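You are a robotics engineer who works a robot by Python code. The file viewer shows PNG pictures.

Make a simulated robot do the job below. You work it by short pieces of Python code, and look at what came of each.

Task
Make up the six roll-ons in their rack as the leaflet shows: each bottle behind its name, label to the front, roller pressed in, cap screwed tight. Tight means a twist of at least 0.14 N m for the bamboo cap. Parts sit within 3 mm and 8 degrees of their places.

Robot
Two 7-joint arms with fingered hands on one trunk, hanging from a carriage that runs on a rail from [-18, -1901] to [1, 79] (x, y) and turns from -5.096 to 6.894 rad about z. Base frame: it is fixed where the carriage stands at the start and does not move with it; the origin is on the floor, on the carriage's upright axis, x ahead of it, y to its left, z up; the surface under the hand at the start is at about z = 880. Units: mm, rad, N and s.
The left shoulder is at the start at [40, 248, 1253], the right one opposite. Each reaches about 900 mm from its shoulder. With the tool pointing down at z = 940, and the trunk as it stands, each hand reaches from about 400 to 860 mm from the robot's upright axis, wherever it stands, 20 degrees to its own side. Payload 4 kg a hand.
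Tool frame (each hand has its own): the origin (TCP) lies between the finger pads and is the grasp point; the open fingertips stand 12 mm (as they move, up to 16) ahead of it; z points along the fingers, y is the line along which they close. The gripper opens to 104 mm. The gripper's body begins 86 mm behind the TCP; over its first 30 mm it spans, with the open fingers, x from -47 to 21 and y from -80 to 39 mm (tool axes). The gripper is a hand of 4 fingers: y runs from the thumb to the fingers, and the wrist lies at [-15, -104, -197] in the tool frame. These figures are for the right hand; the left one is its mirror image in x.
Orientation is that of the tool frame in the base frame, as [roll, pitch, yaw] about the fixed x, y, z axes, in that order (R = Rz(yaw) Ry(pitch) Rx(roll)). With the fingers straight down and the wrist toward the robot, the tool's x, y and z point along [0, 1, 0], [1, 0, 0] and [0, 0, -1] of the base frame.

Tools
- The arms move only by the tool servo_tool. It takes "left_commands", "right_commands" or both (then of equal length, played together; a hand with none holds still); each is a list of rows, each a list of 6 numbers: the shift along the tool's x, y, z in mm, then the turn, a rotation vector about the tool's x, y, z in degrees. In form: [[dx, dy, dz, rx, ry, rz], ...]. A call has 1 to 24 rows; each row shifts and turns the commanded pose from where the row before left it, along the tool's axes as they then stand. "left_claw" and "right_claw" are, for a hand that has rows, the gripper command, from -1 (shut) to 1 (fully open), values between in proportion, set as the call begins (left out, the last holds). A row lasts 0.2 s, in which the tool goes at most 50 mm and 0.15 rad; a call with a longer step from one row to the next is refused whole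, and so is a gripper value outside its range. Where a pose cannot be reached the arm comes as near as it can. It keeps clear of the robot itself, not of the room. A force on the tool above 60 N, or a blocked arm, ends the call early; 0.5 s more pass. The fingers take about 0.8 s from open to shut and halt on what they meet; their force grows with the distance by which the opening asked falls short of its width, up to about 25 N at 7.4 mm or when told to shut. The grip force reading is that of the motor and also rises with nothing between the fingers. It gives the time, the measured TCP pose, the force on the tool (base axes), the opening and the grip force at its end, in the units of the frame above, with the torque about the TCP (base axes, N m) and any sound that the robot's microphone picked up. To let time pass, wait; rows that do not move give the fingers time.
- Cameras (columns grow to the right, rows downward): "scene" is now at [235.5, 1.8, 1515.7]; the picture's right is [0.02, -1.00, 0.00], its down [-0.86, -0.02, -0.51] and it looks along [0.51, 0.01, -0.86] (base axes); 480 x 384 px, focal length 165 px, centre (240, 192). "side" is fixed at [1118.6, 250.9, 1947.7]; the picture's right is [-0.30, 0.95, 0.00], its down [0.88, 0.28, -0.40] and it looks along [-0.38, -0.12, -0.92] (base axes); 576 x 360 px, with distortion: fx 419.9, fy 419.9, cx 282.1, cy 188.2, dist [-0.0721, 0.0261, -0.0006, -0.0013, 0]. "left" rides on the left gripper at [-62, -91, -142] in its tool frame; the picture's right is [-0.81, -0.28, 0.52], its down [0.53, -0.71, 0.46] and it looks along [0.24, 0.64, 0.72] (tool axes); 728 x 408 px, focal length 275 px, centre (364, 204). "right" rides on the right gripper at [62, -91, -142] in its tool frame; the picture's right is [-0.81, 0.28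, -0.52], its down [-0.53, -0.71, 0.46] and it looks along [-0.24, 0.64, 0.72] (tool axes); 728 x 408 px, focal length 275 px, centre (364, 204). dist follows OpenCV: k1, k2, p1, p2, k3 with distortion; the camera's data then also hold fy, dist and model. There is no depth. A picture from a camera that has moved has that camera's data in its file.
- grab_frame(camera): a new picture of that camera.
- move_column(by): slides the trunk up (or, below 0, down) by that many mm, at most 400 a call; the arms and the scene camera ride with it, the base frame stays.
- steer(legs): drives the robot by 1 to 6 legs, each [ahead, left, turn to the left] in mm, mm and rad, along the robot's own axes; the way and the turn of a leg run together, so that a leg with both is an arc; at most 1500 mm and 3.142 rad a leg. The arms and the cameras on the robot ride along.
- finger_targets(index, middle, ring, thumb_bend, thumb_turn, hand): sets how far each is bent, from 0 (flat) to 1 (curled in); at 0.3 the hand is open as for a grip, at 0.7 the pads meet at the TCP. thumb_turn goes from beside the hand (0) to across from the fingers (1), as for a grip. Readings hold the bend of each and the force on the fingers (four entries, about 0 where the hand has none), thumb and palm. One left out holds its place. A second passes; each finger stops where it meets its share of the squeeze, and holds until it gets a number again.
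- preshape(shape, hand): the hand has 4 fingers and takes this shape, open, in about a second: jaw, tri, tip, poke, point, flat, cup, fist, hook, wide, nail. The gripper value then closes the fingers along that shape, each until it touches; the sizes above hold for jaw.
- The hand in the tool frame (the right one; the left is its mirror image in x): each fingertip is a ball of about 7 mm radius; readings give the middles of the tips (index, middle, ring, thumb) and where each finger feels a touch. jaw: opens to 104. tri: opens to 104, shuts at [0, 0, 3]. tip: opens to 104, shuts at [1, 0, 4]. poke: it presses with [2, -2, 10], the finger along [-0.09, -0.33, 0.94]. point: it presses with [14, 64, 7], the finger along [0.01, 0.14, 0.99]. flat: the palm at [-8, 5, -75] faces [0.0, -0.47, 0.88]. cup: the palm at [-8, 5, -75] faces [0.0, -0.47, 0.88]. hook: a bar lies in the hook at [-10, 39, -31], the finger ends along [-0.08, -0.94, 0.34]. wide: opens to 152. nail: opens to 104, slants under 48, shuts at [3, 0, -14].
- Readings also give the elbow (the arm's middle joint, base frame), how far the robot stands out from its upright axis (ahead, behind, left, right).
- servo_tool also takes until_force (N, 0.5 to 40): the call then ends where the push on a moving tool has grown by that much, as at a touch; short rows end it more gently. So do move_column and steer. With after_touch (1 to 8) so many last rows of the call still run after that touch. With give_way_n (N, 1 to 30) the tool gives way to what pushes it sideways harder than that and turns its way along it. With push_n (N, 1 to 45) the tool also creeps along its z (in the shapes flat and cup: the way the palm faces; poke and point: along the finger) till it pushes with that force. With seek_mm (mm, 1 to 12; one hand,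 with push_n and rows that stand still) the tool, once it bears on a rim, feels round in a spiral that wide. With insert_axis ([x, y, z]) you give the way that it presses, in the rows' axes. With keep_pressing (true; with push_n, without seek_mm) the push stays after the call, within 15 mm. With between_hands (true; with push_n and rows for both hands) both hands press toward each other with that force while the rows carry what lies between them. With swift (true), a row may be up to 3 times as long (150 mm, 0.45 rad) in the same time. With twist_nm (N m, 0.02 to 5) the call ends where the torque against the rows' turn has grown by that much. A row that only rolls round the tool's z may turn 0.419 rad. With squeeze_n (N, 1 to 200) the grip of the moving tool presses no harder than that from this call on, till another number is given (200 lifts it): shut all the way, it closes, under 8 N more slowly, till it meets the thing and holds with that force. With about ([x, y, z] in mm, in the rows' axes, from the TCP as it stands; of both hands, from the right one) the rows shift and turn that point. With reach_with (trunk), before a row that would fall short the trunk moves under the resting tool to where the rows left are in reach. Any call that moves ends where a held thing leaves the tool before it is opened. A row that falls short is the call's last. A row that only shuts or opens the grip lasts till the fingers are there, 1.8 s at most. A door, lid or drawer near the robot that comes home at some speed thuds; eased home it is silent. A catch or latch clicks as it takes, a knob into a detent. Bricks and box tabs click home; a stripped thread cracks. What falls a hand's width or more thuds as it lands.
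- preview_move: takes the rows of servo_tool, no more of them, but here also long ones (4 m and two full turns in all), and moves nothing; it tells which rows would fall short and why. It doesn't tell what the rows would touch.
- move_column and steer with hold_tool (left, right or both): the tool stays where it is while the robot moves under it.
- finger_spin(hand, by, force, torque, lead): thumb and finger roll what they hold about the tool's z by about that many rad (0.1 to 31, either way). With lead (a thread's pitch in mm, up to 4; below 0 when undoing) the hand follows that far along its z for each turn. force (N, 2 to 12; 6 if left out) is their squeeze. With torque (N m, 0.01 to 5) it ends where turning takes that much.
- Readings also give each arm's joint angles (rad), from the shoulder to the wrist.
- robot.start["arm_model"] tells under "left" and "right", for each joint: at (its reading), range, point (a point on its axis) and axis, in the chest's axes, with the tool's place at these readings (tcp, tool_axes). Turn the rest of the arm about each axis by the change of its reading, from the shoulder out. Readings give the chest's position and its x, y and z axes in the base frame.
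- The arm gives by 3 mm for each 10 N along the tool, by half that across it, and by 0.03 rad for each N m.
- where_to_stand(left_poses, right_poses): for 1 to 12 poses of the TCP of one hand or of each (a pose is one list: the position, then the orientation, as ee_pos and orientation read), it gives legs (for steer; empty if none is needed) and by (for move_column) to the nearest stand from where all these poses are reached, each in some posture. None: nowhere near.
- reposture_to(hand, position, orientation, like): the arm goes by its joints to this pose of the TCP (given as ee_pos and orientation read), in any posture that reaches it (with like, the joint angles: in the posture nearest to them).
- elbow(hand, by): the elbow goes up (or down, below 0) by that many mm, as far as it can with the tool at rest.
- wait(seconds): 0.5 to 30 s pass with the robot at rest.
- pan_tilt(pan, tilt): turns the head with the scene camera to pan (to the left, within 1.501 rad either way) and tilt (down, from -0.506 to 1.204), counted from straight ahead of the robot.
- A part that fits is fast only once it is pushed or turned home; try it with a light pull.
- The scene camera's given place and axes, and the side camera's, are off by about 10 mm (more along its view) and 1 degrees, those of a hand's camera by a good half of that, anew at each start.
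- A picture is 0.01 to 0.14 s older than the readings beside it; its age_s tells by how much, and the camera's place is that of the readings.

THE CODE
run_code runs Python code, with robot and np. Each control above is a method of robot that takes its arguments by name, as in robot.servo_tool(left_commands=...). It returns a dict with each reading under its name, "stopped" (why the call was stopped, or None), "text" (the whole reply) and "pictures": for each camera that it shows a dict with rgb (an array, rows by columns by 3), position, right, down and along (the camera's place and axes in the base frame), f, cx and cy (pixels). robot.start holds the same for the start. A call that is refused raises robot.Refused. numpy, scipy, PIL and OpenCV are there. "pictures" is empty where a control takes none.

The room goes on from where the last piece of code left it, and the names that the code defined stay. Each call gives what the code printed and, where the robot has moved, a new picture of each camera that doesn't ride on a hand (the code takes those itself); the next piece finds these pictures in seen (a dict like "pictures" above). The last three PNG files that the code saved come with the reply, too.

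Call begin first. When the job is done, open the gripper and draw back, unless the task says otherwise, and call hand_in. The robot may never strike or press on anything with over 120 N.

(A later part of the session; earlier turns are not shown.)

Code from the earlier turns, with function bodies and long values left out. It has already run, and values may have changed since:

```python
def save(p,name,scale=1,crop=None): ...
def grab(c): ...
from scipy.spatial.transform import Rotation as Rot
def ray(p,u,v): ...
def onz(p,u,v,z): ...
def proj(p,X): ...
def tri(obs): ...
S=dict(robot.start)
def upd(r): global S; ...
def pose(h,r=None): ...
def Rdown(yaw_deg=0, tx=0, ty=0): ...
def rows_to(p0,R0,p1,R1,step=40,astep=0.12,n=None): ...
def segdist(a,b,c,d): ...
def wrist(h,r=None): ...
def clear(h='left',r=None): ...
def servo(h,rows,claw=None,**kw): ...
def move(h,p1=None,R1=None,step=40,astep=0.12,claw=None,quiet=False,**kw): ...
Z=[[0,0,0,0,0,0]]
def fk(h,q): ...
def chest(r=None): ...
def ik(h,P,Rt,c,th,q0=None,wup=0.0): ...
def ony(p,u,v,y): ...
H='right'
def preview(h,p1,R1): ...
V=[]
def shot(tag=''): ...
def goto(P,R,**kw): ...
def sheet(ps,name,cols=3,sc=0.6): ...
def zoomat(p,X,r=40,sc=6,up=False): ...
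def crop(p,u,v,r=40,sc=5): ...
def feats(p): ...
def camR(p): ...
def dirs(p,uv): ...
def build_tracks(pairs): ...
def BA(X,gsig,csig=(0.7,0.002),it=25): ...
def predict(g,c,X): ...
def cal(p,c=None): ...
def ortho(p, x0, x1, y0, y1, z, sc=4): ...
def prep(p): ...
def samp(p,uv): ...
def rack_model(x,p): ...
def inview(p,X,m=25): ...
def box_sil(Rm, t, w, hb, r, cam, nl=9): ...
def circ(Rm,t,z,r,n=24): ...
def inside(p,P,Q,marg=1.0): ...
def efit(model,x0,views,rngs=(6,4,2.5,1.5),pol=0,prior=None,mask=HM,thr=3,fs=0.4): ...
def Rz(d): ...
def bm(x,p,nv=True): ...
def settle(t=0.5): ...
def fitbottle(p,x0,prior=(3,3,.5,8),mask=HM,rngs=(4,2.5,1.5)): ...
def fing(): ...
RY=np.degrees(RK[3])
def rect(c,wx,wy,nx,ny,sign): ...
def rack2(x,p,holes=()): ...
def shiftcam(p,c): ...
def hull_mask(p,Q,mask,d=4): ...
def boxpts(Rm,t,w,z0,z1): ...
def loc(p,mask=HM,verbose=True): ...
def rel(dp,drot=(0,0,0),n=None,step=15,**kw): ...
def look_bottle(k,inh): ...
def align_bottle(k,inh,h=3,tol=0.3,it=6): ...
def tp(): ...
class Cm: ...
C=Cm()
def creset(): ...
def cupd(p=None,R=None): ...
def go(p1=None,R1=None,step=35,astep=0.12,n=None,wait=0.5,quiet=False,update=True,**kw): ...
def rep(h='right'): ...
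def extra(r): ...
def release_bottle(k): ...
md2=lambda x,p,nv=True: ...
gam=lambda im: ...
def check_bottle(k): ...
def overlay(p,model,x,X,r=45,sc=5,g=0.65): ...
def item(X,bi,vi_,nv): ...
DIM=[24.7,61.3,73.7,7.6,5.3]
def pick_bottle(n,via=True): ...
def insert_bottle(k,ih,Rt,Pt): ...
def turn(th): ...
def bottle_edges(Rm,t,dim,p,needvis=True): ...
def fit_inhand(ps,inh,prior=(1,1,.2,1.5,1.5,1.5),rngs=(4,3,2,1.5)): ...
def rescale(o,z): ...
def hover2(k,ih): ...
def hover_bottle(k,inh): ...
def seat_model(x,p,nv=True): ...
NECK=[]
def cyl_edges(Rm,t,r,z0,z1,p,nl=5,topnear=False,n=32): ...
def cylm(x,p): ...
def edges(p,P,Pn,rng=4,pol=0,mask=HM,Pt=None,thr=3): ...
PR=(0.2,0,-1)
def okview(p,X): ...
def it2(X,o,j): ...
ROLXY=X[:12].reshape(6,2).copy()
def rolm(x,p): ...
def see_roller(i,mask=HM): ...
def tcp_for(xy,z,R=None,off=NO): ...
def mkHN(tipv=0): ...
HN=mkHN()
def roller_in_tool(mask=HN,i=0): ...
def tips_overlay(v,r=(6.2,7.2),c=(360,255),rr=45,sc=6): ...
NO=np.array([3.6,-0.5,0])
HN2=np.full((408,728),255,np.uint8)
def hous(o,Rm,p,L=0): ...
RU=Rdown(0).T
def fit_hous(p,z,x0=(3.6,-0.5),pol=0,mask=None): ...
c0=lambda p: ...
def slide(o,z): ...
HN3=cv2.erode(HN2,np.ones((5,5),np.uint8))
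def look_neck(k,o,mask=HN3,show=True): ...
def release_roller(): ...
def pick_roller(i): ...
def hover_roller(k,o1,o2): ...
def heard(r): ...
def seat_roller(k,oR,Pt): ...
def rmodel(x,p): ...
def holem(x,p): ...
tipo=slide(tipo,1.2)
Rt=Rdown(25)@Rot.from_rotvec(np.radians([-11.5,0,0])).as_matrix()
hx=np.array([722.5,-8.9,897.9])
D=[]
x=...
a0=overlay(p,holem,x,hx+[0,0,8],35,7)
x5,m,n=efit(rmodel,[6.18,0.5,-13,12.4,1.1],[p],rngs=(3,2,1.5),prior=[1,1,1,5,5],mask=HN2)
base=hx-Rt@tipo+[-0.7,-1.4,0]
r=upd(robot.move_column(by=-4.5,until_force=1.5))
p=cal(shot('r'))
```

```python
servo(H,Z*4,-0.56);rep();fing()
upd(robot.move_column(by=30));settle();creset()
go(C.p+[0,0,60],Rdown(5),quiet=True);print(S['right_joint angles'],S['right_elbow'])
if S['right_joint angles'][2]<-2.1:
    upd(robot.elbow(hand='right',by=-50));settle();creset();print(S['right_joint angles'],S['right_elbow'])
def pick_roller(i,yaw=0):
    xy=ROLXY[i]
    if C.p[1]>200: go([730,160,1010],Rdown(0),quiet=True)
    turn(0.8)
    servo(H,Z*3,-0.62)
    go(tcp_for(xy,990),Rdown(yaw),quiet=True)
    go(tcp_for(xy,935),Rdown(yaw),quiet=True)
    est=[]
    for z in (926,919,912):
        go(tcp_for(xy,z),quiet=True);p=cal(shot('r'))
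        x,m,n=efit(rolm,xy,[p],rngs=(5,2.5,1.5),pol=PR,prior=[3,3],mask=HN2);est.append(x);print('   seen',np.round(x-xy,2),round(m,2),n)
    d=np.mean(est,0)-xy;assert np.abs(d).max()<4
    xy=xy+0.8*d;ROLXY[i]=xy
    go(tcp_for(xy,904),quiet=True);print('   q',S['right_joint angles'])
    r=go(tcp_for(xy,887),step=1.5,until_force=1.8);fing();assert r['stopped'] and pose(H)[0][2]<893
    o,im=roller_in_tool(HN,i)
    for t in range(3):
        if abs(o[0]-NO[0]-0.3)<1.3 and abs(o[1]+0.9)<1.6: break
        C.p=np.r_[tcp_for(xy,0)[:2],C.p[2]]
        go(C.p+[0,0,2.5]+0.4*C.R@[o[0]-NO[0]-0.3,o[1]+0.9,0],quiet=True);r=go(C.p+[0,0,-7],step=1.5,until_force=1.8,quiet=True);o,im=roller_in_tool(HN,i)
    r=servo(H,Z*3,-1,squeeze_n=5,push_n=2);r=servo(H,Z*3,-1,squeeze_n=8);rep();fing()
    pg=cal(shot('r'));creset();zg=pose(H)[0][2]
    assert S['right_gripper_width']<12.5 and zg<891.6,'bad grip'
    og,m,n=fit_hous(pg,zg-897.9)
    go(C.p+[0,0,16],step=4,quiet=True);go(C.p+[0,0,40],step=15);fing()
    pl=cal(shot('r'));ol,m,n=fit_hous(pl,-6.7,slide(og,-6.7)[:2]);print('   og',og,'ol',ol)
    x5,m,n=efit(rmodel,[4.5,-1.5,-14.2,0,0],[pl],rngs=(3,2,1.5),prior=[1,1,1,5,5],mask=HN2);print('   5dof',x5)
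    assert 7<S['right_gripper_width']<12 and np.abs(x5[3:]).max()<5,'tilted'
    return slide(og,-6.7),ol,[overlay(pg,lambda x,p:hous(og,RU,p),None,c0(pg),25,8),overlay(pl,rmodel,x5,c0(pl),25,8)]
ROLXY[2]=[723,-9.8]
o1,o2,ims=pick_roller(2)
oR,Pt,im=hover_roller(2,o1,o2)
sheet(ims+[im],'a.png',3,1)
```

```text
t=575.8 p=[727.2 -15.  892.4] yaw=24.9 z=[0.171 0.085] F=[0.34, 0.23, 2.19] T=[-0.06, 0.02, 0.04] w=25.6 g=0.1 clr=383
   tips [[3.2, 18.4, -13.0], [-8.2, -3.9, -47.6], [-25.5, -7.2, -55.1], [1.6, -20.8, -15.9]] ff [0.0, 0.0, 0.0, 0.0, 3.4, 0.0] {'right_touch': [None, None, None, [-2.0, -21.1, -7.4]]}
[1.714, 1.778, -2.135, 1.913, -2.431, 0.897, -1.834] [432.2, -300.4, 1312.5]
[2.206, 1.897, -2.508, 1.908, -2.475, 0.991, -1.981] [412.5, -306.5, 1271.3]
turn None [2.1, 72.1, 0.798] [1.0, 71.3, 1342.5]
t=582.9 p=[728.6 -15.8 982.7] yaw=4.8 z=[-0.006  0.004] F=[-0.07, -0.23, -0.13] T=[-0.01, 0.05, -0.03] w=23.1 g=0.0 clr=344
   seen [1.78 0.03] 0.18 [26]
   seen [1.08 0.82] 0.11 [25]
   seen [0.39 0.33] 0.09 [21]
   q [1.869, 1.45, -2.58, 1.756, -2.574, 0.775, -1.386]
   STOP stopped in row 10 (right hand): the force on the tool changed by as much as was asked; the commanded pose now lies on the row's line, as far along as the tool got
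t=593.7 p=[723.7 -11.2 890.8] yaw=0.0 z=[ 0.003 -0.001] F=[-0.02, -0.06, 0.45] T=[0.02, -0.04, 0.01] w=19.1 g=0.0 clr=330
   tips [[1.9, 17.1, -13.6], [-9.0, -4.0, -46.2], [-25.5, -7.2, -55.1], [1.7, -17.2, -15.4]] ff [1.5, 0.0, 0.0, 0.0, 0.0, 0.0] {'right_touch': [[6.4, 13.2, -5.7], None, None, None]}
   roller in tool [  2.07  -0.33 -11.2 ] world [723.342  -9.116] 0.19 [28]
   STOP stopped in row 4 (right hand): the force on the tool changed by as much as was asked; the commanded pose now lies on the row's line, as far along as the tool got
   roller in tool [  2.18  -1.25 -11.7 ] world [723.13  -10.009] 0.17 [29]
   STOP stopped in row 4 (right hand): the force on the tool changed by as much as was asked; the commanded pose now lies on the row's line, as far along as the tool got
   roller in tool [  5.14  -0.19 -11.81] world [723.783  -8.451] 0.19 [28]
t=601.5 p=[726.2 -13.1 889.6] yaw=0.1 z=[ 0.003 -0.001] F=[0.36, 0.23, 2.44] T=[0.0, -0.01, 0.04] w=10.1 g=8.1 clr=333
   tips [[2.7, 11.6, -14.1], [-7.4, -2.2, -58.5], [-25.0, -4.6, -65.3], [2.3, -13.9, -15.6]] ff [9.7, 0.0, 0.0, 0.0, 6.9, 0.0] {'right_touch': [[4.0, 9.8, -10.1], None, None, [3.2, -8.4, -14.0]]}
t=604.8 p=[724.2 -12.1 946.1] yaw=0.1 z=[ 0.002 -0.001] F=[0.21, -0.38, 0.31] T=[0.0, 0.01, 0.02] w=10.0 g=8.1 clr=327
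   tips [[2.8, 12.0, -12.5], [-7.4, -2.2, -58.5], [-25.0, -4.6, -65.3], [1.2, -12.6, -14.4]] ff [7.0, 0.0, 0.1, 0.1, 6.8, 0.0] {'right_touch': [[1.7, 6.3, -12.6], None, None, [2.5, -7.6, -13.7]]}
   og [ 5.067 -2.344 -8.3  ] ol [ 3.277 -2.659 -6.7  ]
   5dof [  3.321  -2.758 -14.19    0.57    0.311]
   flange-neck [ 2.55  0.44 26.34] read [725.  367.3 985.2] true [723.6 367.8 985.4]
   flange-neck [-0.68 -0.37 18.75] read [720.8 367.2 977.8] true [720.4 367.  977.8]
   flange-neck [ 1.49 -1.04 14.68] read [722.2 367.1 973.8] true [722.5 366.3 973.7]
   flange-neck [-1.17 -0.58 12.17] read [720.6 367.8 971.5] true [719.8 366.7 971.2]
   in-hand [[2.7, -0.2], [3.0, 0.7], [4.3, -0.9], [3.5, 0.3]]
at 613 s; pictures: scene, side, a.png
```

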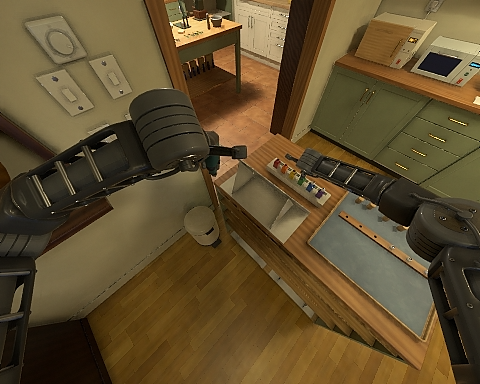

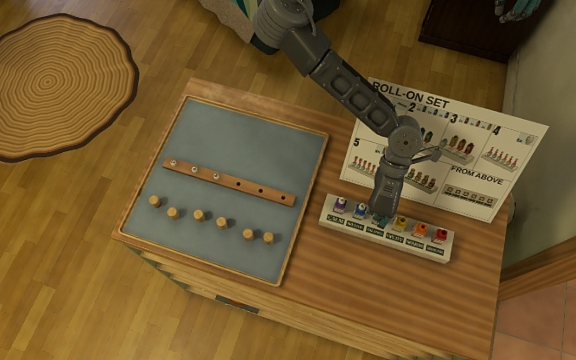

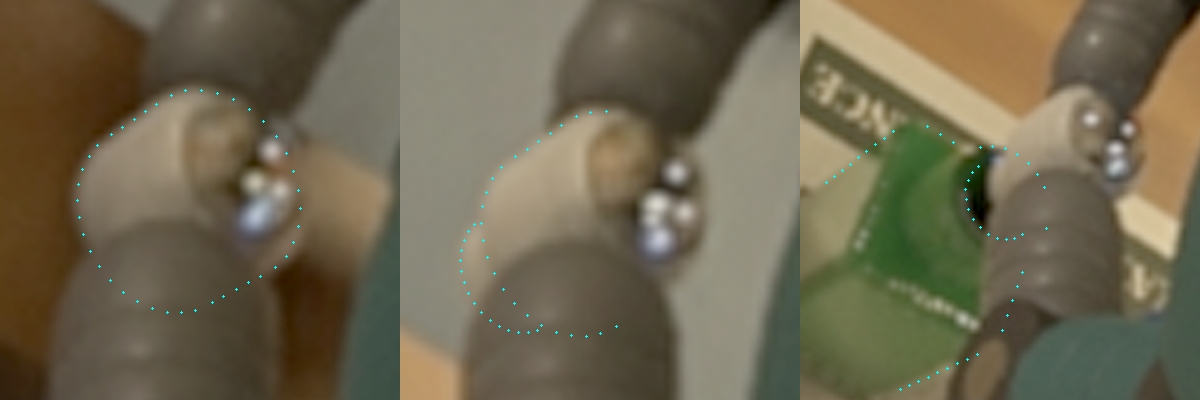

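```python
print(S['right_joint angles']);fing();ims=[]
for v in V[-4:]:
    pp=cal(v);x5,m,n=efit(rmodel,[3.5,-1.2,-14.2,0,0],[pp],rngs=(3,2,1.5),prior=[1.5,1.5,.3,1.5,1.5],mask=HN2);print(x5,round(m,2),n);ims.append(overlay(pp,rmodel,x5,c0(pp),25,7))
sheet(ims,'a.png',4,1)
```

```text
[1.504, 0.503, -1.991, 1.051, -2.101, 1.093, -1.501]
   tips [[2.9, 10.9, -13.6], [-7.4, -2.2, -58.5], [-25.0, -4.6, -65.3], [2.7, -13.8, -14.8]] ff [6.2, 0.0, 0.0, 0.1, 6.1, 0.0] {'right_touch': [[2.6, 6.5, -11.4], None, None, [2.4, -8.1, -15.0]]}
[  2.791  -0.342 -14.257   0.741   0.291] 0.12 [19]
[  3.073   0.52  -14.273   3.914   0.596] 0.14 [19]
[  4.338  -1.028 -14.23    1.215   1.77 ] 0.1 [19]
[  3.524   0.113 -14.254   1.126   2.129] 0.12 [16]
at 613 s; pictures: a.png
```

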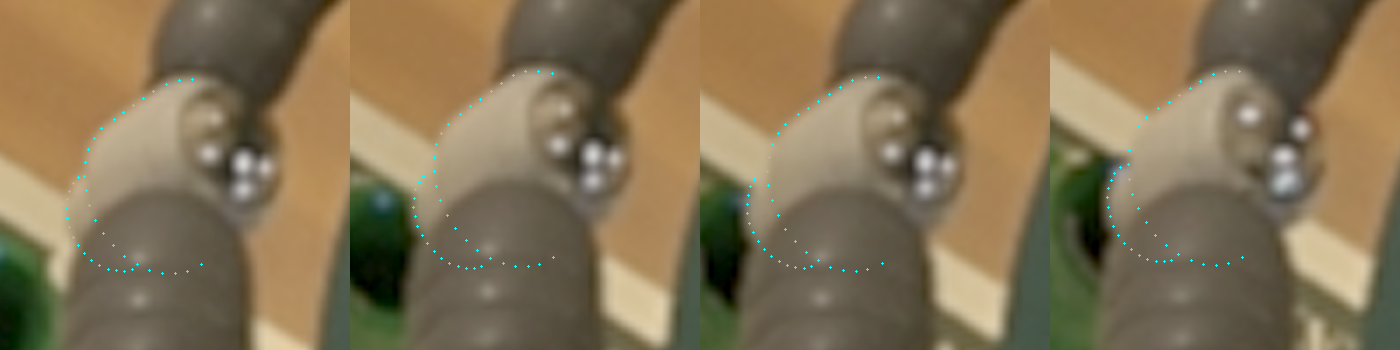

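```python
cal0=cal
T_=[];R_=[]
for v in V:
    q=cal0(v);p0,R0=pose(H,v['S']);T_.append(R0.T@(q['position']-p0));R_.append(R0.T@camR(q))
CAMT=np.median(T_,0);CAMR=Rot.from_matrix(np.array(R_)).mean().as_matrix();print(CAMT,np.std(T_,0))
def cal(p,c=None):
    q=cal0(p,c);Rw=camR(q)@CAMR.T;pw=q['position']-Rw@CAMT
    q['S']=dict(p['S']);q['S']['right_ee_pos']=pw.tolist();q['S']['right_orientation']=Rot.from_matrix(Rw).as_euler('xyz').tolist();return q
def roller_in_tool(mask=HN,i=0):
    p=cal(shot('r'));p0,R0=pose(H,p['S'])
    x,m,n=efit(rolm,ROLXY[i],[p],rngs=(5,2.5,1.5),pol=PR,prior=[3,3],mask=mask)
    o=R0.T@(np.r_[x,902]-p0);print('   roller in tool',np.round(o,2),'world',x,round(m,2),n)
    im=overlay(p,rolm,x,np.r_[x,905],45,6);return o,im
for v in V[-5:]:
    pp=cal(v);x5,m,n=efit(rmodel,[3.5,-1.2,-14.2,0,0],[pp],rngs=(3,2,1.5),prior=[1.5,1.5,.3,1.5,1.5],mask=HN2);print(x5,round(m,2),n,fit_hous(pp,-6.7,(3.5,-1.2))[0])
for v in V[-4:]:
    q=loc(cal(v),HN3);print(q['tp'])
for v in [v for v in V if v['tag']=='r']:
    if v['S']['right_ee_pos'][2]>940 and v['S']['right_gripper_width']<11: print('ref',fit_hous(cal(v),-6.7,(4,-1.5))[0])
```

```text
[  65.397  -93.444 -144.376] [0.927 0.922 0.832]
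[  3.184  -0.859 -14.235   0.172   0.045] 0.09 [19] [ 3.086 -0.652 -6.7  ]
[  3.356  -0.89  -14.237   0.756   0.393] 0.09 [19] [ 3.309 -0.734 -6.7  ]
[  3.353  -0.786 -14.252   4.13    0.618] 0.13 [19] [ 3.274 -0.671 -6.7  ]
[  3.297  -0.729 -14.242   3.155   1.642] 0.09 [18] [ 3.257 -0.641 -6.7  ]
[  3.169  -1.017 -14.24    1.569   2.251] 0.1 [17] [ 3.15  -0.936 -6.7  ]
   loc [-1.4   0.47  0.19  1.37 -0.2   0.14] med 0.07 111
[724.121 367.19  985.46 ]
   loc [-0.44 -0.25  0.01  0.68 -0.48 -0.83] med 0.08 90
[721.899 366.535 977.531]
   loc [ 0.34 -0.81 -0.07  1.68 -0.79 -0.39] med 0.08 85
[722.513 367.2   973.333]
   loc [-0.78 -1.12 -0.26 -0.57  0.43 -0.56] med 0.09 87
[720.989 367.037 971.32 ]
ref [ 4.096 -1.338 -6.7  ]
ref [ 4.764 -1.133 -6.7  ]
ref [ 3.087 -0.663 -6.7  ]
at 613 s; pictures: none, as the robot has not moved
```

```python
def hover_roller(k,o1,o2):
    if abs(C.p[1]-NECK[k][1])>20:
        go([*C.p[:2],1010],quiet=True)
        if k>=3: go([730,160,1010],quiet=True);turn(1.2 if k<5 else 1.28)
        go(NECK[k]-Rdown(0)@o2+[0,0,50],Rdown(0),quiet=True)
    oR=o2;Rt=Rdown(0);Pt=NECK[k]-Rt@oR;os_=[];C.n=min(C.n,1)
    for h in (25,18,14,11):
        go(Pt+[0,0,h],Rt,quiet=True,update=False);e,q=look_neck(k,oR);cupd(q['tp'],q['tR'])
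        os_.append(fit_hous(cal(V[-1]),-6.7,oR[:2])[0])
    print('   in-hand',np.round(os_,1)[:,:2].tolist())
    oR=np.median(os_,0);Pt=NECK[k]-Rt@oR
    x=np.r_[NECK[k]-[0,0,DIM[2]],RY]
    return oR,Pt,overlay(q,seat_model,x,NECK[k],40,5)
oR,Pt,im=hover_roller(2,None,np.array([3.2,-0.75,-6.7]))
ok,ims=seat_roller(2,oR,Pt);print(ok);sheet([im]+ims,'a.png',3,1)
```

```text
flange-neck [-0.33  0.23 25.11] read [720.5 368.6 983.7] true [719.5 368.1 984.2]
   flange-neck [-0.33  0.3  18.12] read [718.9 368.  976.8] true [719.5 368.2 977.2]
   flange-neck [-0.12  0.16 13.1 ] read [720.  368.1 971.4] true [719.7 368.  972.2]
   flange-neck [-0.15  0.2  10.07] read [719.2 368.8 970. ] true [719.6 368.1 969.1]
   in-hand [[3.3, -1.1], [3.3, -1.1], [3.3, -1.1], [3.4, -1.2]]
   STOP stopped in row 9 (right hand): the force on the tool changed by as much as was asked; the commanded pose now lies on the row's line, as far along as the tool got
t=620.7 p=[719.6 367.2 959.2] yaw=0.0 z=[-0.003 -0.003] F=[0.54, -0.05, 0.44] T=[0.01, -0.06, -0.01] w=10.5 g=7.9 clr=139
    ['heard: snap']
   flange-neck [ 0.2   0.29 -0.16] read [719.6 367.2 959.2] true [720.3 368.1 958.9]
   STOP stopped in row 5 (right hand): the force on the tool changed by as much as was asked; the commanded pose now lies on the row's line, as far along as the tool got
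t=623.6 p=[719.1 367.2 959.1] yaw=0.0 z=[-0.003 -0.003] F=[0.34, -0.32, 0.55] T=[-0.01, -0.06, 0.0] w=10.4 g=11.9 clr=139
    ['heard: snap']
   flange-neck [-0.22  0.34 -0.18] read [719.1 367.2 959.1] true [719.9 368.1 958.9]
t=626.1 p=[719.8 368.8 964.8] yaw=0.0 z=[-0.003 -0.003] F=[0.34, -0.11, -0.27] T=[-0.01, -0.08, 0.04] w=9.2 g=11.9 clr=143
   flange-neck [0.04 0.02 5.47] read [719.8 368.8 964.8] true [720.2 367.8 964.5]
   STOP stopped in row 6 (right hand): the force on the tool changed by as much as was asked; the commanded pose now lies on the row's line, as far along as the tool got
t=628.2 p=[720.7 367.9 960.1] yaw=0.0 z=[-0.003 -0.003] F=[0.34, 0.02, 0.31] T=[-0.01, -0.05, 0.05] w=9.2 g=12.1 clr=140
False
at 628 s; pictures: scene, side, a.png
```

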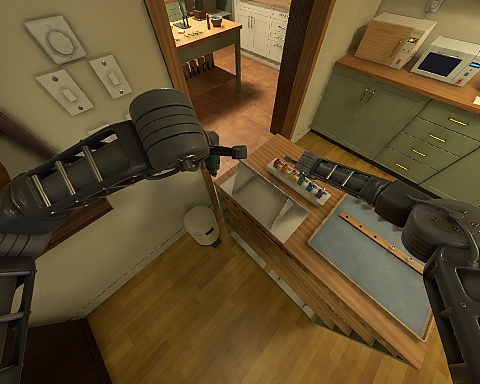

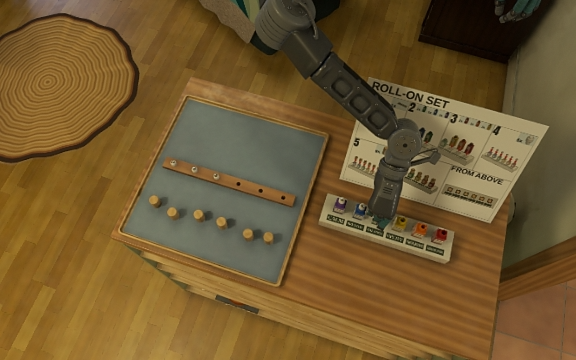

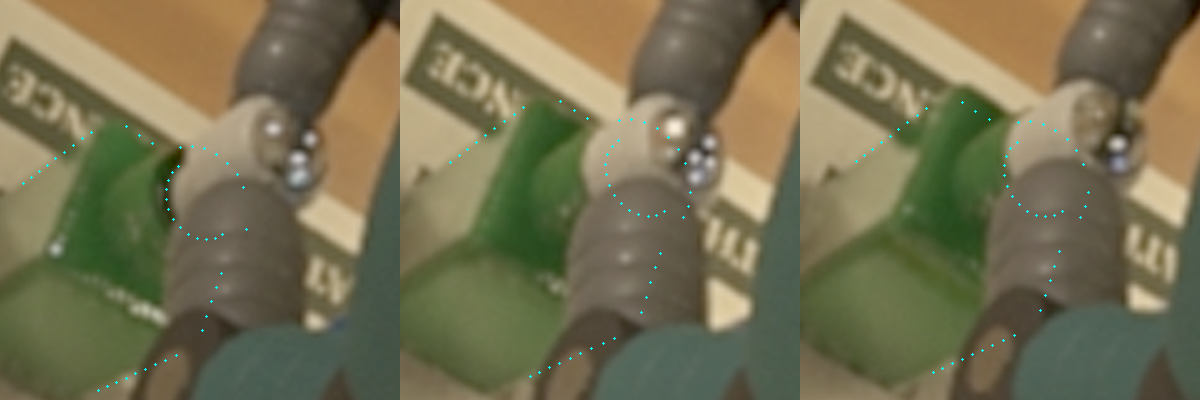

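```python
release_roller()
def column(z):
    d=z-S['chest position'][2]
    if abs(d)<12: return
    r=upd(robot.move_column(by=float(d),hold_tool='right'));settle();creset();print('column',r['stopped'],S['chest position'],S['right_joint angles'])
go([730,160,1010],Rdown(0),quiet=True)
pL,RL=pose('left');servo('left',rows_to(pL,RL,pL+[0,0,70],RL,35));print(S['left_ee_pos'])
column(1270)
o1,o2,ims=pick_roller(3,5)
go([*C.p[:2],1010],quiet=True);go([730,160,1010],Rdown(0),quiet=True);column(1325)
oR,Pt,im=hover_roller(3,o1,o2);rep()
sheet(ims+[im],'a.png',3,1)
```

```text
t=632.5 p=[ 720.1  369.7 1010. ] yaw=0.0 z=[-0.005 -0.003] F=[-0.3, -0.15, -0.03] T=[0.03, 0.0, -0.02] w=23.4 g=0.1 clr=166
[320.7, 485.2, 1343.6]
column None [1.1, 72.5, 1269.1] [1.817, 1.215, -2.035, 1.775, -2.204, 1.236, -1.606]
   seen [-1.53  0.41] 0.16 [24]
   seen [-0.84  0.29] 0.08 [25]
   seen [ 0.13 -1.16] 0.08 [21]
   q [1.822, 1.834, -2.248, 1.876, -2.426, 0.819, -1.955]
   STOP stopped in row 12 (right hand): the force on the tool changed by as much as was asked; the commanded pose now lies on the row's line, as far along as the tool got
t=650.2 p=[725.9 -76.3 889.8] yaw=4.8 z=[ 0.003 -0.003] F=[-0.36, -0.27, 1.77] T=[0.02, -0.04, 0.02] w=19.3 g=0.0 clr=396
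   tips [[2.4, 16.8, -14.7], [-8.9, -4.0, -47.0], [-25.0, -6.7, -55.8], [2.6, -18.4, -15.2]] ff [1.8, 0.0, 0.0, 0.0, 0.0, 0.0] {'right_touch': [[5.8, 13.5, -5.7], None, None, None]}
   roller in tool [  2.22  -1.23 -10.46] world [723.651 -73.415] 0.11 [26]
   STOP stopped in row 4 (right hand): the force on the tool changed by as much as was asked; the commanded pose now lies on the row's line, as far along as the tool got
   roller in tool [ 2.61 -0.16 -9.87] world [724.141 -75.194] 0.2 [30]
t=655.3 p=[723.7 -77.6 889.8] yaw=4.8 z=[ 0.003 -0.003] F=[0.32, 0.07, 1.92] T=[-0.04, -0.05, 0.04] w=10.0 g=7.7 clr=396
   tips [[2.7, 11.7, -14.1], [-7.6, -1.8, -58.9], [-24.9, -5.4, -65.8], [3.0, -13.4, -15.9]] ff [8.4, 0.0, 0.0, 0.0, 6.9, 0.0] {'right_touch': [[3.4, 8.1, -10.1], None, None, [2.9, -8.3, -14.6]]}
t=658.6 p=[724.8 -77.5 945.1] yaw=4.8 z=[ 0.003 -0.001] F=[0.18, -0.35, 0.27] T=[-0.03, 0.0, 0.01] w=10.1 g=7.7 clr=393
   tips [[2.8, 12.1, -12.5], [-7.6, -1.8, -58.9], [-24.9, -5.4, -65.8], [3.0, -13.4, -15.9]] ff [6.1, 0.0, 0.0, 0.0, 6.1, 0.0] {'right_touch': [[1.2, 7.3, -12.3], None, None, [2.5, -8.0, -14.8]]}
   og [ 3.918 -2.033 -8.1  ] ol [ 3.334 -1.164 -6.7  ]
   5dof [  3.489  -1.487 -14.779   2.029   1.367]
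column None [0.9, 71.1, 1317.8] [1.655, 1.203, -1.962, 1.738, -2.279, 1.169, -1.562]
turn None [2.7, 69.4, 1.201] [0.1, 71.0, 1316.2]
t=670.3 p=[ 730.1  164.1 1009.8] yaw=0.3 z=[-0.007  0.008] F=[-0.05, 0.73, -0.12] T=[0.0, -0.01, 0.01] w=10.1 g=8.0 clr=214
   flange-neck [ 0.25 -1.44 24.21] read [719.4 418.8 984.2] true [719.6 419.4 983.6]
   flange-neck [-0.75 -0.59 17.86] read [717.8 420.6 977. ] true [718.6 420.3 977.3]
   flange-neck [ 0.2  -0.89 14.92] read [719.7 419.9 973.5] true [719.6 420.  974.3]
   flange-neck [-0.76 -0.58 11.2 ] read [718.6 420.4 971.3] true [718.6 420.3 970.6]
   in-hand [[3.3, -1.2], [3.1, -1.0], [3.1, -1.0], [3.3, -1.2]]
t=677.1 p=[718.6 420.4 971.3] yaw=-0.1 z=[-0.002 -0.001] F=[-0.11, 0.06, -0.2] T=[0.04, 0.04, -0.02] w=10.0 g=8.1 clr=159
at 677 s; pictures: scene, side, a.png
```

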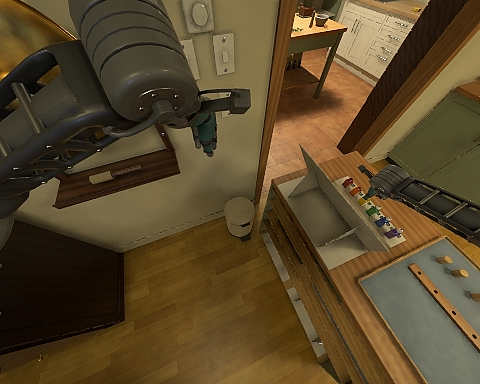

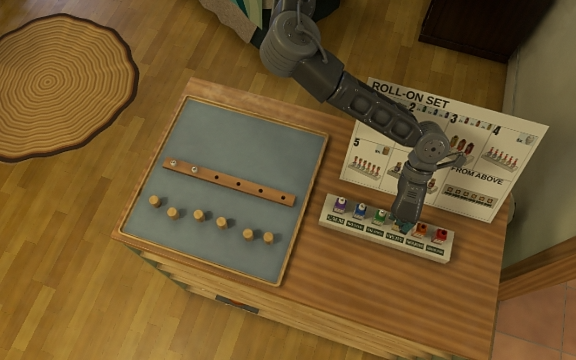

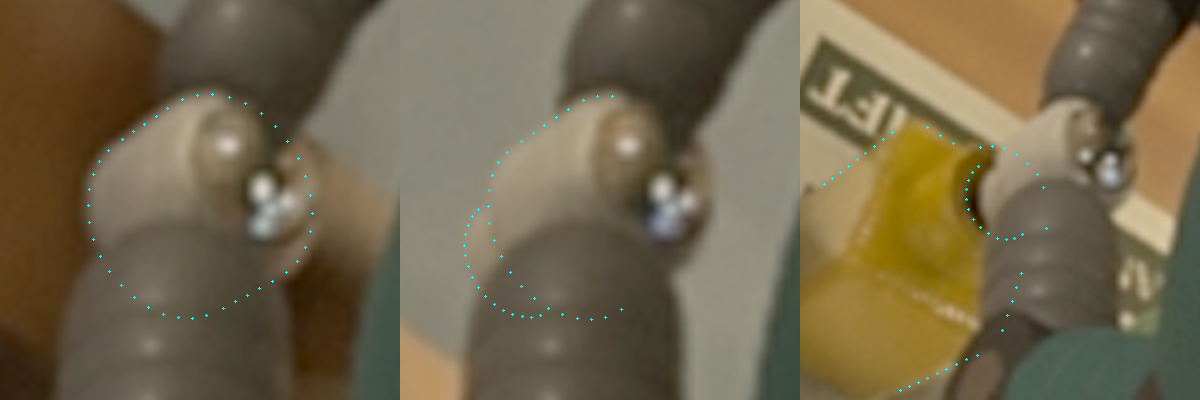

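```python
def seat_roller(k,oR,Pt):
    x=np.r_[NECK[k]-[0,0,DIM[2]],RY]
    r=go(Pt+[0,0,-2],Rdown(0),step=1.5,until_force=2.5);hs=heard(r);print('   ',hs)
    e,q=look_neck(k,oR)
    if e[2]>3:
        return False,[overlay(q,seat_model,x,NECK[k]-[0,0,10],40,5)]
    servo(H,Z*2,-1,squeeze_n=12)
    r=go(C.p+[0,0,-5],step=1,until_force=7);hs+=heard(r);print('   ',hs);e,q=look_neck(k,oR);a0=overlay(q,seat_model,x,NECK[k]-[0,0,10],40,5)
    r=go(C.p+[0,0,5],step=2,wait=1.5);f=S['right_mean force'][2];e,q=look_neck(k,oR);a1=overlay(q,seat_model,x,NECK[k]-[0,0,10],40,5)
    r=go(C.p+[0,0,-9],step=1.5,until_force=3)
    return any('snap' in h for h in hs),[a0,a1]
def fetch_roller(k):
    go([730,160,1010],Rdown(0),quiet=True);turn(0.8);column(1270)
    o1,o2,ims=pick_roller(k,0 if k==4 else -5)
    go([*C.p[:2],1010],quiet=True);go([730,160,1010],Rdown(0),quiet=True);column(1325)
    oR,Pt,im=hover_roller(k,o1,o2);rep();return oR,Pt,ims+[im]
ok,ims0=seat_roller(3,oR,Pt);print(ok);sheet(ims0,'a.png',2,1)
if ok:
    release_roller();oR,Pt,ims=fetch_roller(4);sheet(ims,'b.png',3,1)
```

```text
STOP stopped in row 9 (right hand): the force on the tool changed by as much as was asked; the commanded pose now lies on the row's line, as far along as the tool got
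t=680.2 p=[719.1 420.7 961.3] yaw=-0.1 z=[-0.001 -0.001] F=[1.39, -0.48, -0.33] T=[0.0, -0.04, -0.03] w=10.2 g=7.8 clr=156
    ['heard: snap']
   flange-neck [-0.03 -0.28  0.22] read [719.1 420.7 961.3] true [719.3 420.7 959.6]
   STOP stopped in row 5 (right hand): the force on the tool changed by as much as was asked; the commanded pose now lies on the row's line, as far along as the tool got
t=683.0 p=[719.9 420.5 959.1] yaw=-0.1 z=[-0.001 -0.001] F=[0.51, -0.53, 2.39] T=[0.0, -0.03, -0.03] w=10.0 g=11.6 clr=157
    ['heard: snap']
   flange-neck [ 0.82 -0.13 -0.34] read [719.9 420.5 959.1] true [720.2 420.9 959.1]
t=685.4 p=[719.  420.5 963. ] yaw=-0.1 z=[-0.001 -0.002] F=[0.92, -0.18, -1.04] T=[-0.02, -0.07, -0.04] w=10.0 g=12.1 clr=157
   flange-neck [-0.09 -1.07  3.31] read [719.  420.5 963. ] true [719.3 419.9 962.7]
   STOP stopped in row 6 (right hand): the force on the tool changed by as much as was asked; the commanded pose now lies on the row's line, as far along as the tool got
t=687.6 p=[719.4 420.8 960.1] yaw=-0.1 z=[-0.001 -0.001] F=[1.6, -0.4, -0.13] T=[-0.01, -0.04, 0.0] w=10.1 g=11.9 clr=156
True
t=691.7 p=[ 717.4  421.1 1008.5] yaw=-0.1 z=[-0.002 -0.001] F=[0.07, -0.08, -0.06] T=[-0.01, -0.01, -0.03] w=24.9 g=0.0 clr=171
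turn None [1.4, 70.0, 0.797] [-0.9, 72.0, 1312.1]
t=698.5 p=[ 730.   160.4 1009.1] yaw=-0.2 z=[ 0.005 -0.002] F=[-0.03, 0.17, -0.14] T=[0.04, 0.02, 0.03] w=24.9 g=0.1 clr=212
column None [0.7, 71.1, 1270.5] [1.553, 1.237, -1.721, 1.768, -2.267, 1.302, -1.66]
   seen [-0.2   1.16] 0.12 [27]
   seen [-0.84  1.19] 0.11 [24]
   seen [-2.07 -0.21] 0.11 [22]
   q [1.415, 1.904, -1.922, 1.869, -2.372, 0.717, -1.911]
   STOP stopped in row 12 (right hand): the force on the tool changed by as much as was asked; the commanded pose now lies on the row's line, as far along as the tool got
t=713.2 p=[ 723.5 -139.8  890.2] yaw=0.2 z=[-0.003  0.002] F=[-0.02, 0.23, 0.43] T=[0.0, -0.04, 0.02] w=19.5 g=0.0 clr=446
   tips [[3.4, 16.7, -13.9], [-7.9, -4.1, -47.3], [-25.3, -6.6, -55.2], [2.9, -17.6, -15.4]] ff [1.4, 0.0, 0.1, 0.0, 0.0, 0.0] {'right_touch': [[5.2, 12.8, -6.2], None, None, None]}
   roller in tool [  2.39  -0.62 -12.22] world [ 723.338 -138.632] 0.2 [27]
   STOP stopped in row 5 (right hand): the force on the tool changed by as much as was asked; the commanded pose now lies on the row's line, as far along as the tool got
   roller in tool [  2.61  -1.46 -12.62] world [ 723.047 -138.536] 0.14 [26]
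t=718.5 p=[ 724.  -141.8  890.8] yaw=0.2 z=[-0.001  0.002] F=[-0.25, -0.56, 2.62] T=[0.01, -0.03, -0.02] w=10.2 g=8.5 clr=447
   tips [[4.1, 11.8, -14.7], [-8.2, -2.6, -58.3], [-25.5, -4.3, -65.4], [2.5, -13.7, -14.4]] ff [9.4, 0.0, 0.0, 0.0, 6.8, 0.0] {'right_touch': [[3.3, 8.4, -9.0], None, None, [1.0, -7.7, -11.4]]}
t=721.6 p=[ 723.2 -140.7  944.6] yaw=0.2 z=[-0.003 -0.   ] F=[-0.02, 0.12, -0.14] T=[0.01, -0.02, -0.02] w=10.1 g=7.6 clr=443
   tips [[4.1, 11.8, -14.7], [-8.2, -2.6, -58.3], [-24.9, -4.0, -64.6], [2.5, -13.7, -14.4]] ff [6.1, 0.1, 0.1, 0.0, 5.9, 0.0] {'right_touch': [[2.2, 7.5, -10.2], None, None, [1.4, -7.7, -11.9]]}
   og [ 2.331 -1.562 -7.1  ] ol [ 1.981 -1.197 -6.7  ]
   5dof [  2.791  -1.919 -14.2    -0.329  -5.427]
Traceback (most recent call last):
  File "code78", line 20, in <module>
    release_roller();oR,Pt,ims=fetch_roller(4);sheet(ims,'b.png',3,1)
                               ~~~~~~~~~~~~^^^
  File "code78", line 15, in fetch_roller
    o1,o2,ims=pick_roller(k,0 if k==4 else -5)
              ~~~~~~~~~~~^^^^^^^^^^^^^^^^^^^^^
  File "code73", line 34, in pick_roller
    assert 7<S['right_gripper_width']<12 and np.abs(x5[3:]).max()<5,'tilted'
           ^^^^^^^^^^^^^^^^^^^^^^^^^^^^^^^^^^^^^^^^^^^^^^^^^^^^^^^^
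AssertionError: tilted
at 722 s; pictures: scene, side, a.png
```

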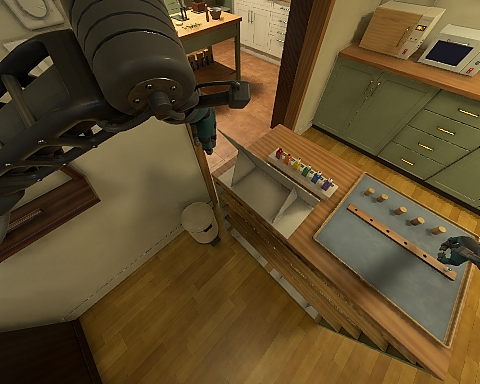

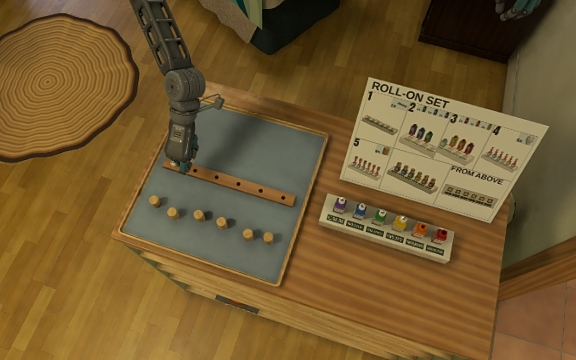

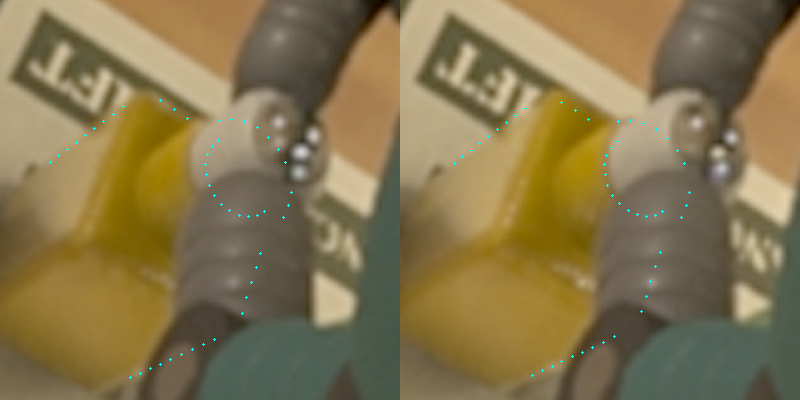

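```python
ims=[];xs=[]
for t in range(2):
    pl=cal(shot('r'));x5,m,n=efit(rmodel,[3,-1.5,-14.2,0,-3],[pl],rngs=(3,2,1.5),prior=[1,1,.5,5,5],mask=HN2);print(x5,m,n);xs.append(x5);ims.append(overlay(pl,rmodel,x5,c0(pl),25,10))
    if t==0: go([670,-60,945],quiet=True)
fing();sheet(ims,'a.png',2,1)
```

```text
[  1.932  -1.192 -14.333   1.74    1.659] 0.09229446813238462 [13]
[  2.169  -1.49  -14.31    0.502   1.378] 0.08797822617068433 [18]
   tips [[4.1, 11.8, -14.7], [-8.2, -2.6, -58.3], [-24.9, -4.0, -64.6], [2.5, -13.7, -14.4]] ff [6.0, 0.0, 0.1, 0.0, 6.0, 0.1] {'right_touch': [[1.7, 6.4, -9.7], None, None, [0.8, -8.5, -11.8]]}
at 723 s; pictures: scene, side, a.png
```

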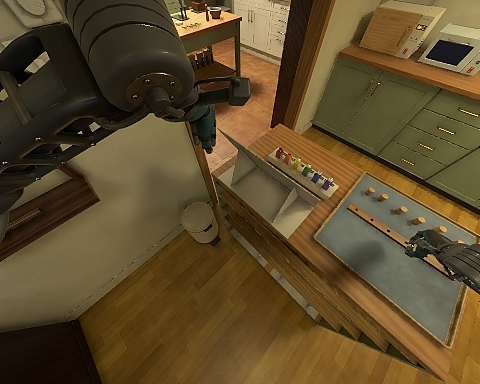

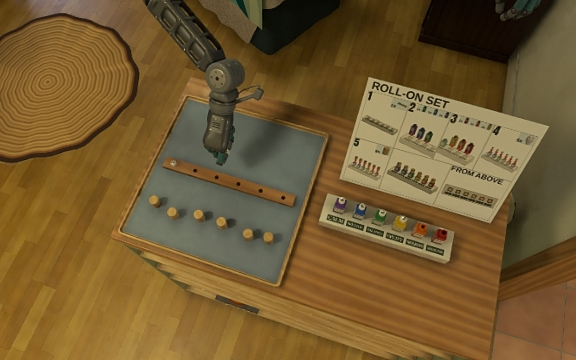

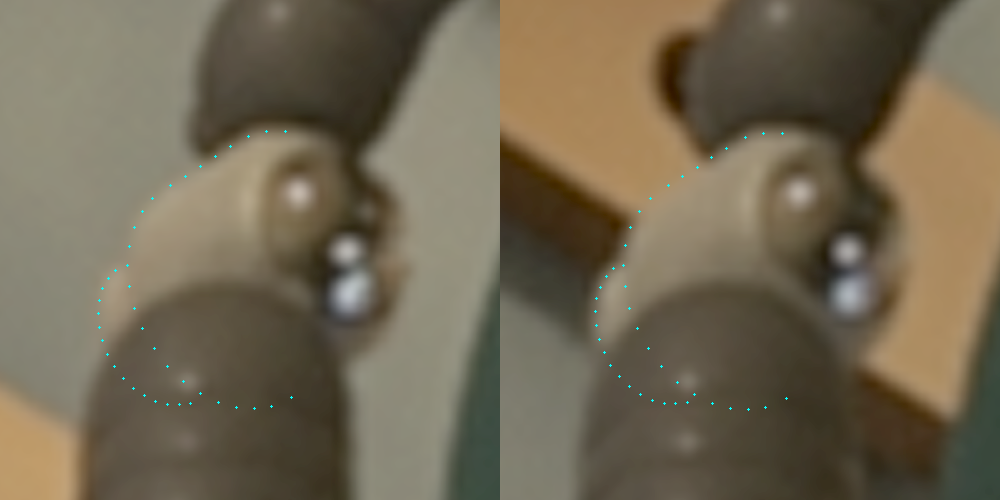

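```python
go([*C.p[:2],1010],quiet=True);go([730,160,1010],Rdown(0),quiet=True);column(1325)
oR,Pt,im=hover_roller(4,None,np.array([2.2,-1.4,-6.7]));rep()
ok,ims0=seat_roller(4,oR,Pt);print(ok);sheet([im]+ims0,'a.png',3,1)
```

```text
column None [1.6, 71.2, 1323.0] [1.429, 1.211, -1.703, 1.721, -2.33, 1.218, -1.613]
turn None [1.2, 77.7, 1.207] [0.2, 71.1, 1318.9]
t=735.0 p=[ 727.9  162.7 1010.3] yaw=0.4 z=[-0.002 -0.002] F=[0.07, -0.42, 0.26] T=[-0.01, -0.01, -0.01] w=10.3 g=8.2 clr=212
   flange-neck [ 0.44 -0.96 26.43] read [721.2 473.8 986.5] true [721.5 472.8 985.9]
   flange-neck [-0.56 -0.38 18.3 ] read [720.6 473.3 977.1] true [720.5 473.4 977.8]
   flange-neck [ 0.07  0.01 14.2 ] read [720.1 474.4 973.9] true [721.1 473.8 973.7]
   flange-neck [ 0.3  -0.14 11.66] read [721.6 474.6 971.4] true [721.4 473.6 971.1]
   in-hand [[2.4, -2.5], [1.9, -1.8], [1.9, -2.4], [1.7, -2.6]]
t=742.5 p=[721.6 474.6 971.4] yaw=-0.1 z=[-0.001 -0.001] F=[0.11, 0.07, -0.07] T=[0.0, -0.01, 0.02] w=9.0 g=5.1 clr=150
   STOP stopped in row 5 (right hand): the force on the tool changed by as much as was asked; the commanded pose now lies on the row's line, as far along as the tool got
t=744.5 p=[721.1 474.8 967.6] yaw=-0.1 z=[-0.001 -0.001] F=[-0.21, -0.23, 0.17] T=[-0.01, 0.01, -0.02] w=8.5 g=8.2 clr=149
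    []
   flange-neck [-0.8   0.93  7.28] read [721.1 474.8 967.6] true [721.3 475.  966.7]
False
at 744 s; pictures: scene, side, a.png
```

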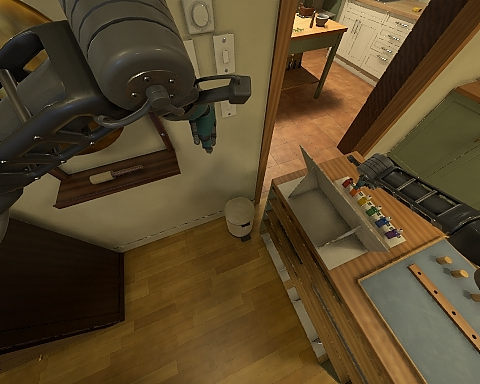

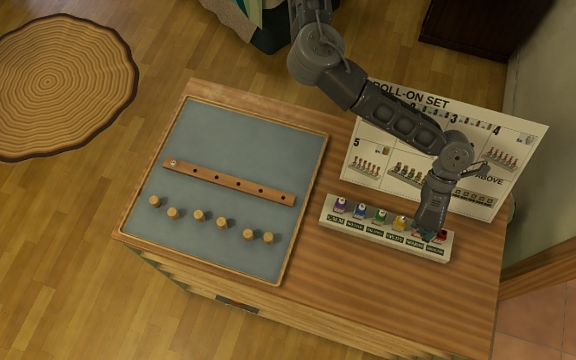

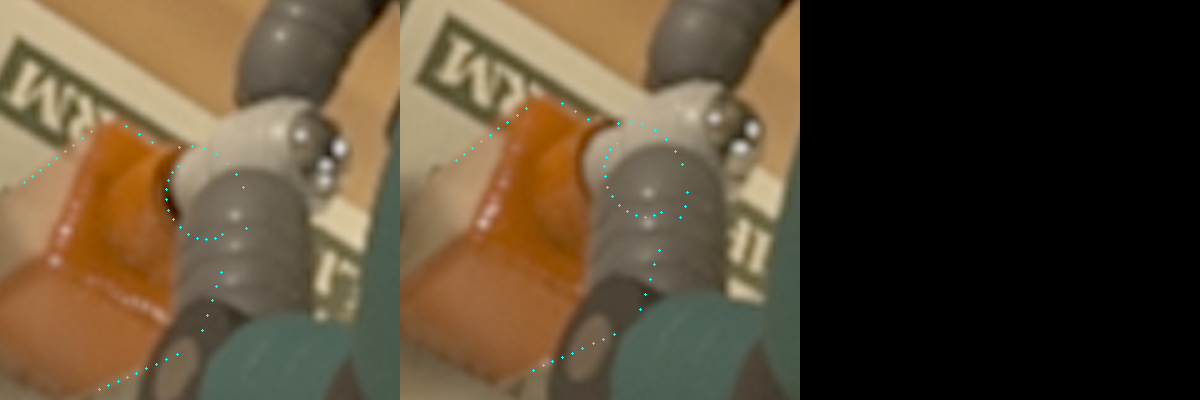

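```python
fing();ims=[]
def rmodel(x,p):
    Rm=Rot.from_rotvec(np.radians([x[3],x[4],0])).as_matrix()@RU
    o=np.array(x[:3])-Rm@[0,0,7.5]
    P,N,T,v=hous(o,Rm,p,7.5);uv=proj(p,P);c=uv.mean(0);return P,N,T,v&(uv[:,0]<c[0]+12)
def fit5(pp,x0,prior=(1.5,1.5,1,10,10)):
    best=None
    for dy in (0,-10,10,20):
        x5,m,n=efit(rmodel,np.array(x0)+[-dy*0.1,0,0,0,dy],[pp],rngs=(3,2,1.5),prior=prior,mask=HN2)
        sc=m/ n[0]
        if best is None or sc<best[0]: best=(sc,x5,m,n)
    _,x5,m,n=best;Rm=Rot.from_rotvec(np.radians([x5[3],x5[4],0])).as_matrix()@RU
    print('  ',x5,round(m,2),n,'tip',x5[:3]-Rm@[0,0,15]);return x5,Rm
for v in V[-5:]:
    pp=cal(v);x5,Rm=fit5(pp,[1.5,-1.5,-14.2,0,5]);ims.append(overlay(pp,rmodel,x5,c0(pp),25,8))
    print(v['S']['right_gripper_width'],v['S']['right_touch'])
sheet(ims,'a.png',3,1)
```

```text
tips [[3.6, 10.4, -14.3], [-7.8, -2.1, -57.8], [-25.8, -3.6, -65.3], [3.3, -13.2, -15.1]] ff [6.7, 0.0, 0.0, 0.0, 6.2, 0.1] {'right_touch': [[1.7, 6.3, -11.1], None, None, [1.9, -7.7, -13.5]]}
   [  1.317  -1.997 -14.37   -1.172  12.118] 0.11 [22] tip [ 4.466 -1.692  0.293]
9.6 [[1.7, 6.0, -9.6], None, None, [2.4, -8.5, -10.0]]
   [  1.356  -2.002 -14.437   7.687  15.692] 0.1 [23] tip [ 5.401 -3.983 -0.129]
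9.6 [[1.5, 5.3, -10.9], None, None, [1.8, -7.5, -10.6]]
   [  1.445  -2.458 -14.395  -9.755   5.511] 0.08 [15] tip [2.879 0.079 0.319]
9.7 [[1.0, 6.2, -11.0], None, None, [1.2, -7.7, -11.2]]
   [  0.841  -2.045 -14.555   4.859  15.578] 0.11 [21] tip [ 4.865 -3.3   -0.159]
9.0 [[1.2, 6.7, -11.7], None, None, [1.1, -8.3, -11.6]]
   [  0.691  -2.014 -14.243   3.612  16.246] 0.11 [21] tip [ 4.884 -2.946  0.128]
8.5 [[1.7, 6.3, -11.1], None, None, [1.9, -7.7, -13.5]]
at 744 s; pictures: a.png
```

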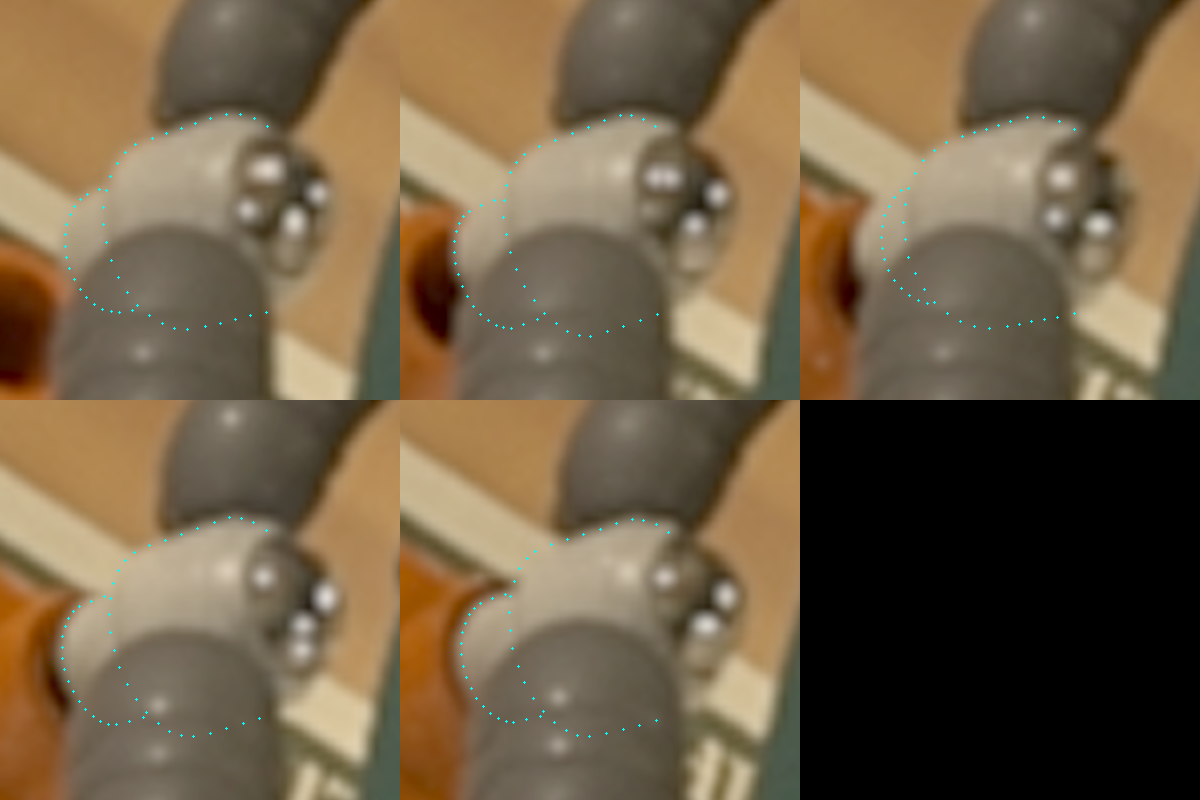

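```python
k=4
go(C.p+[0,0,6],step=3,quiet=True)
x5=np.array([0.7,-2.0,-14.3,2.5,16.2]);Rm=Rot.from_rotvec(np.radians([x5[3],x5[4],0])).as_matrix()
tipo=x5[:3]+Rm@[0,0,15];Rt=Rdown(0)@Rm.T
go(NECK[k]-Rt@tipo+[0,0,9],Rt,astep=0.1);print(S['right_joint angles'])
C.n=1;ims=[]
for h in (8,5,3):
    go(NECK[k]-Rt@tipo+[0,0,h],Rt,quiet=True,update=False);e,q=look_neck(k,tipo);cupd(q['tp'],q['tR'])
    pp=cal(V[-1]);xx,m,n=efit(rmodel,x5,[pp],rngs=(2.5,1.5),prior=[1,1,.5,2,4],mask=HN2)
    Rm=Rot.from_rotvec(np.radians([xx[3],xx[4],0])).as_matrix();tipo=0.5*tipo+0.5*(xx[:3]+Rm@[0,0,15]);x5=xx;print(xx,m,n,tipo)
    ims.append(overlay(pp,rmodel,x5,c0(pp),30,6.67)[:400,:400])
sheet(ims,'a.png',3,1);fing()
```

```text
t=747.2 p=[722.1 470.7 975.5] yaw=0.4 z=[ 0.047 -0.277] F=[0.0, 0.01, -0.23] T=[0.04, 0.02, 0.0] w=8.4 g=8.1 clr=132
[1.379, 0.756, -1.696, 0.958, -2.267, 1.466, -1.676]
   flange-neck [-0.37 -0.27  7.94] read [720.1 472.  976.1] true [721.9 471.  975.7]
[  0.442  -2.203 -14.396   4.217  18.372] 0.12986851573497163 [23] [ 5.024 -2.967 -0.055]
   flange-neck [-0.78 -0.12  5.99] read [722.2 472.3 973.1] true [721.8 471.  973.6]
[  0.512  -2.291 -14.525   5.99   19.059] 0.16978663723030088 [24] [ 5.213 -3.397 -0.241]
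   flange-neck [-0.26 -0.22  3.55] read [723.1 472.  970.2] true [722.8 470.7 971.1]
[  0.684  -2.455 -14.633   6.627  18.736] 0.1621036532427279 [23] [ 5.352 -3.776 -0.384]
   tips [[3.6, 10.4, -14.3], [-7.8, -2.1, -57.8], [-25.8, -3.6, -65.3], [3.3, -13.2, -15.1]] ff [7.3, 0.1, 0.0, 0.0, 7.1, 0.1] {'right_touch': [[0.7, 6.0, -11.2], None, None, [1.2, -7.5, -13.4]]}
at 750 s; pictures: scene, side, a.png
```

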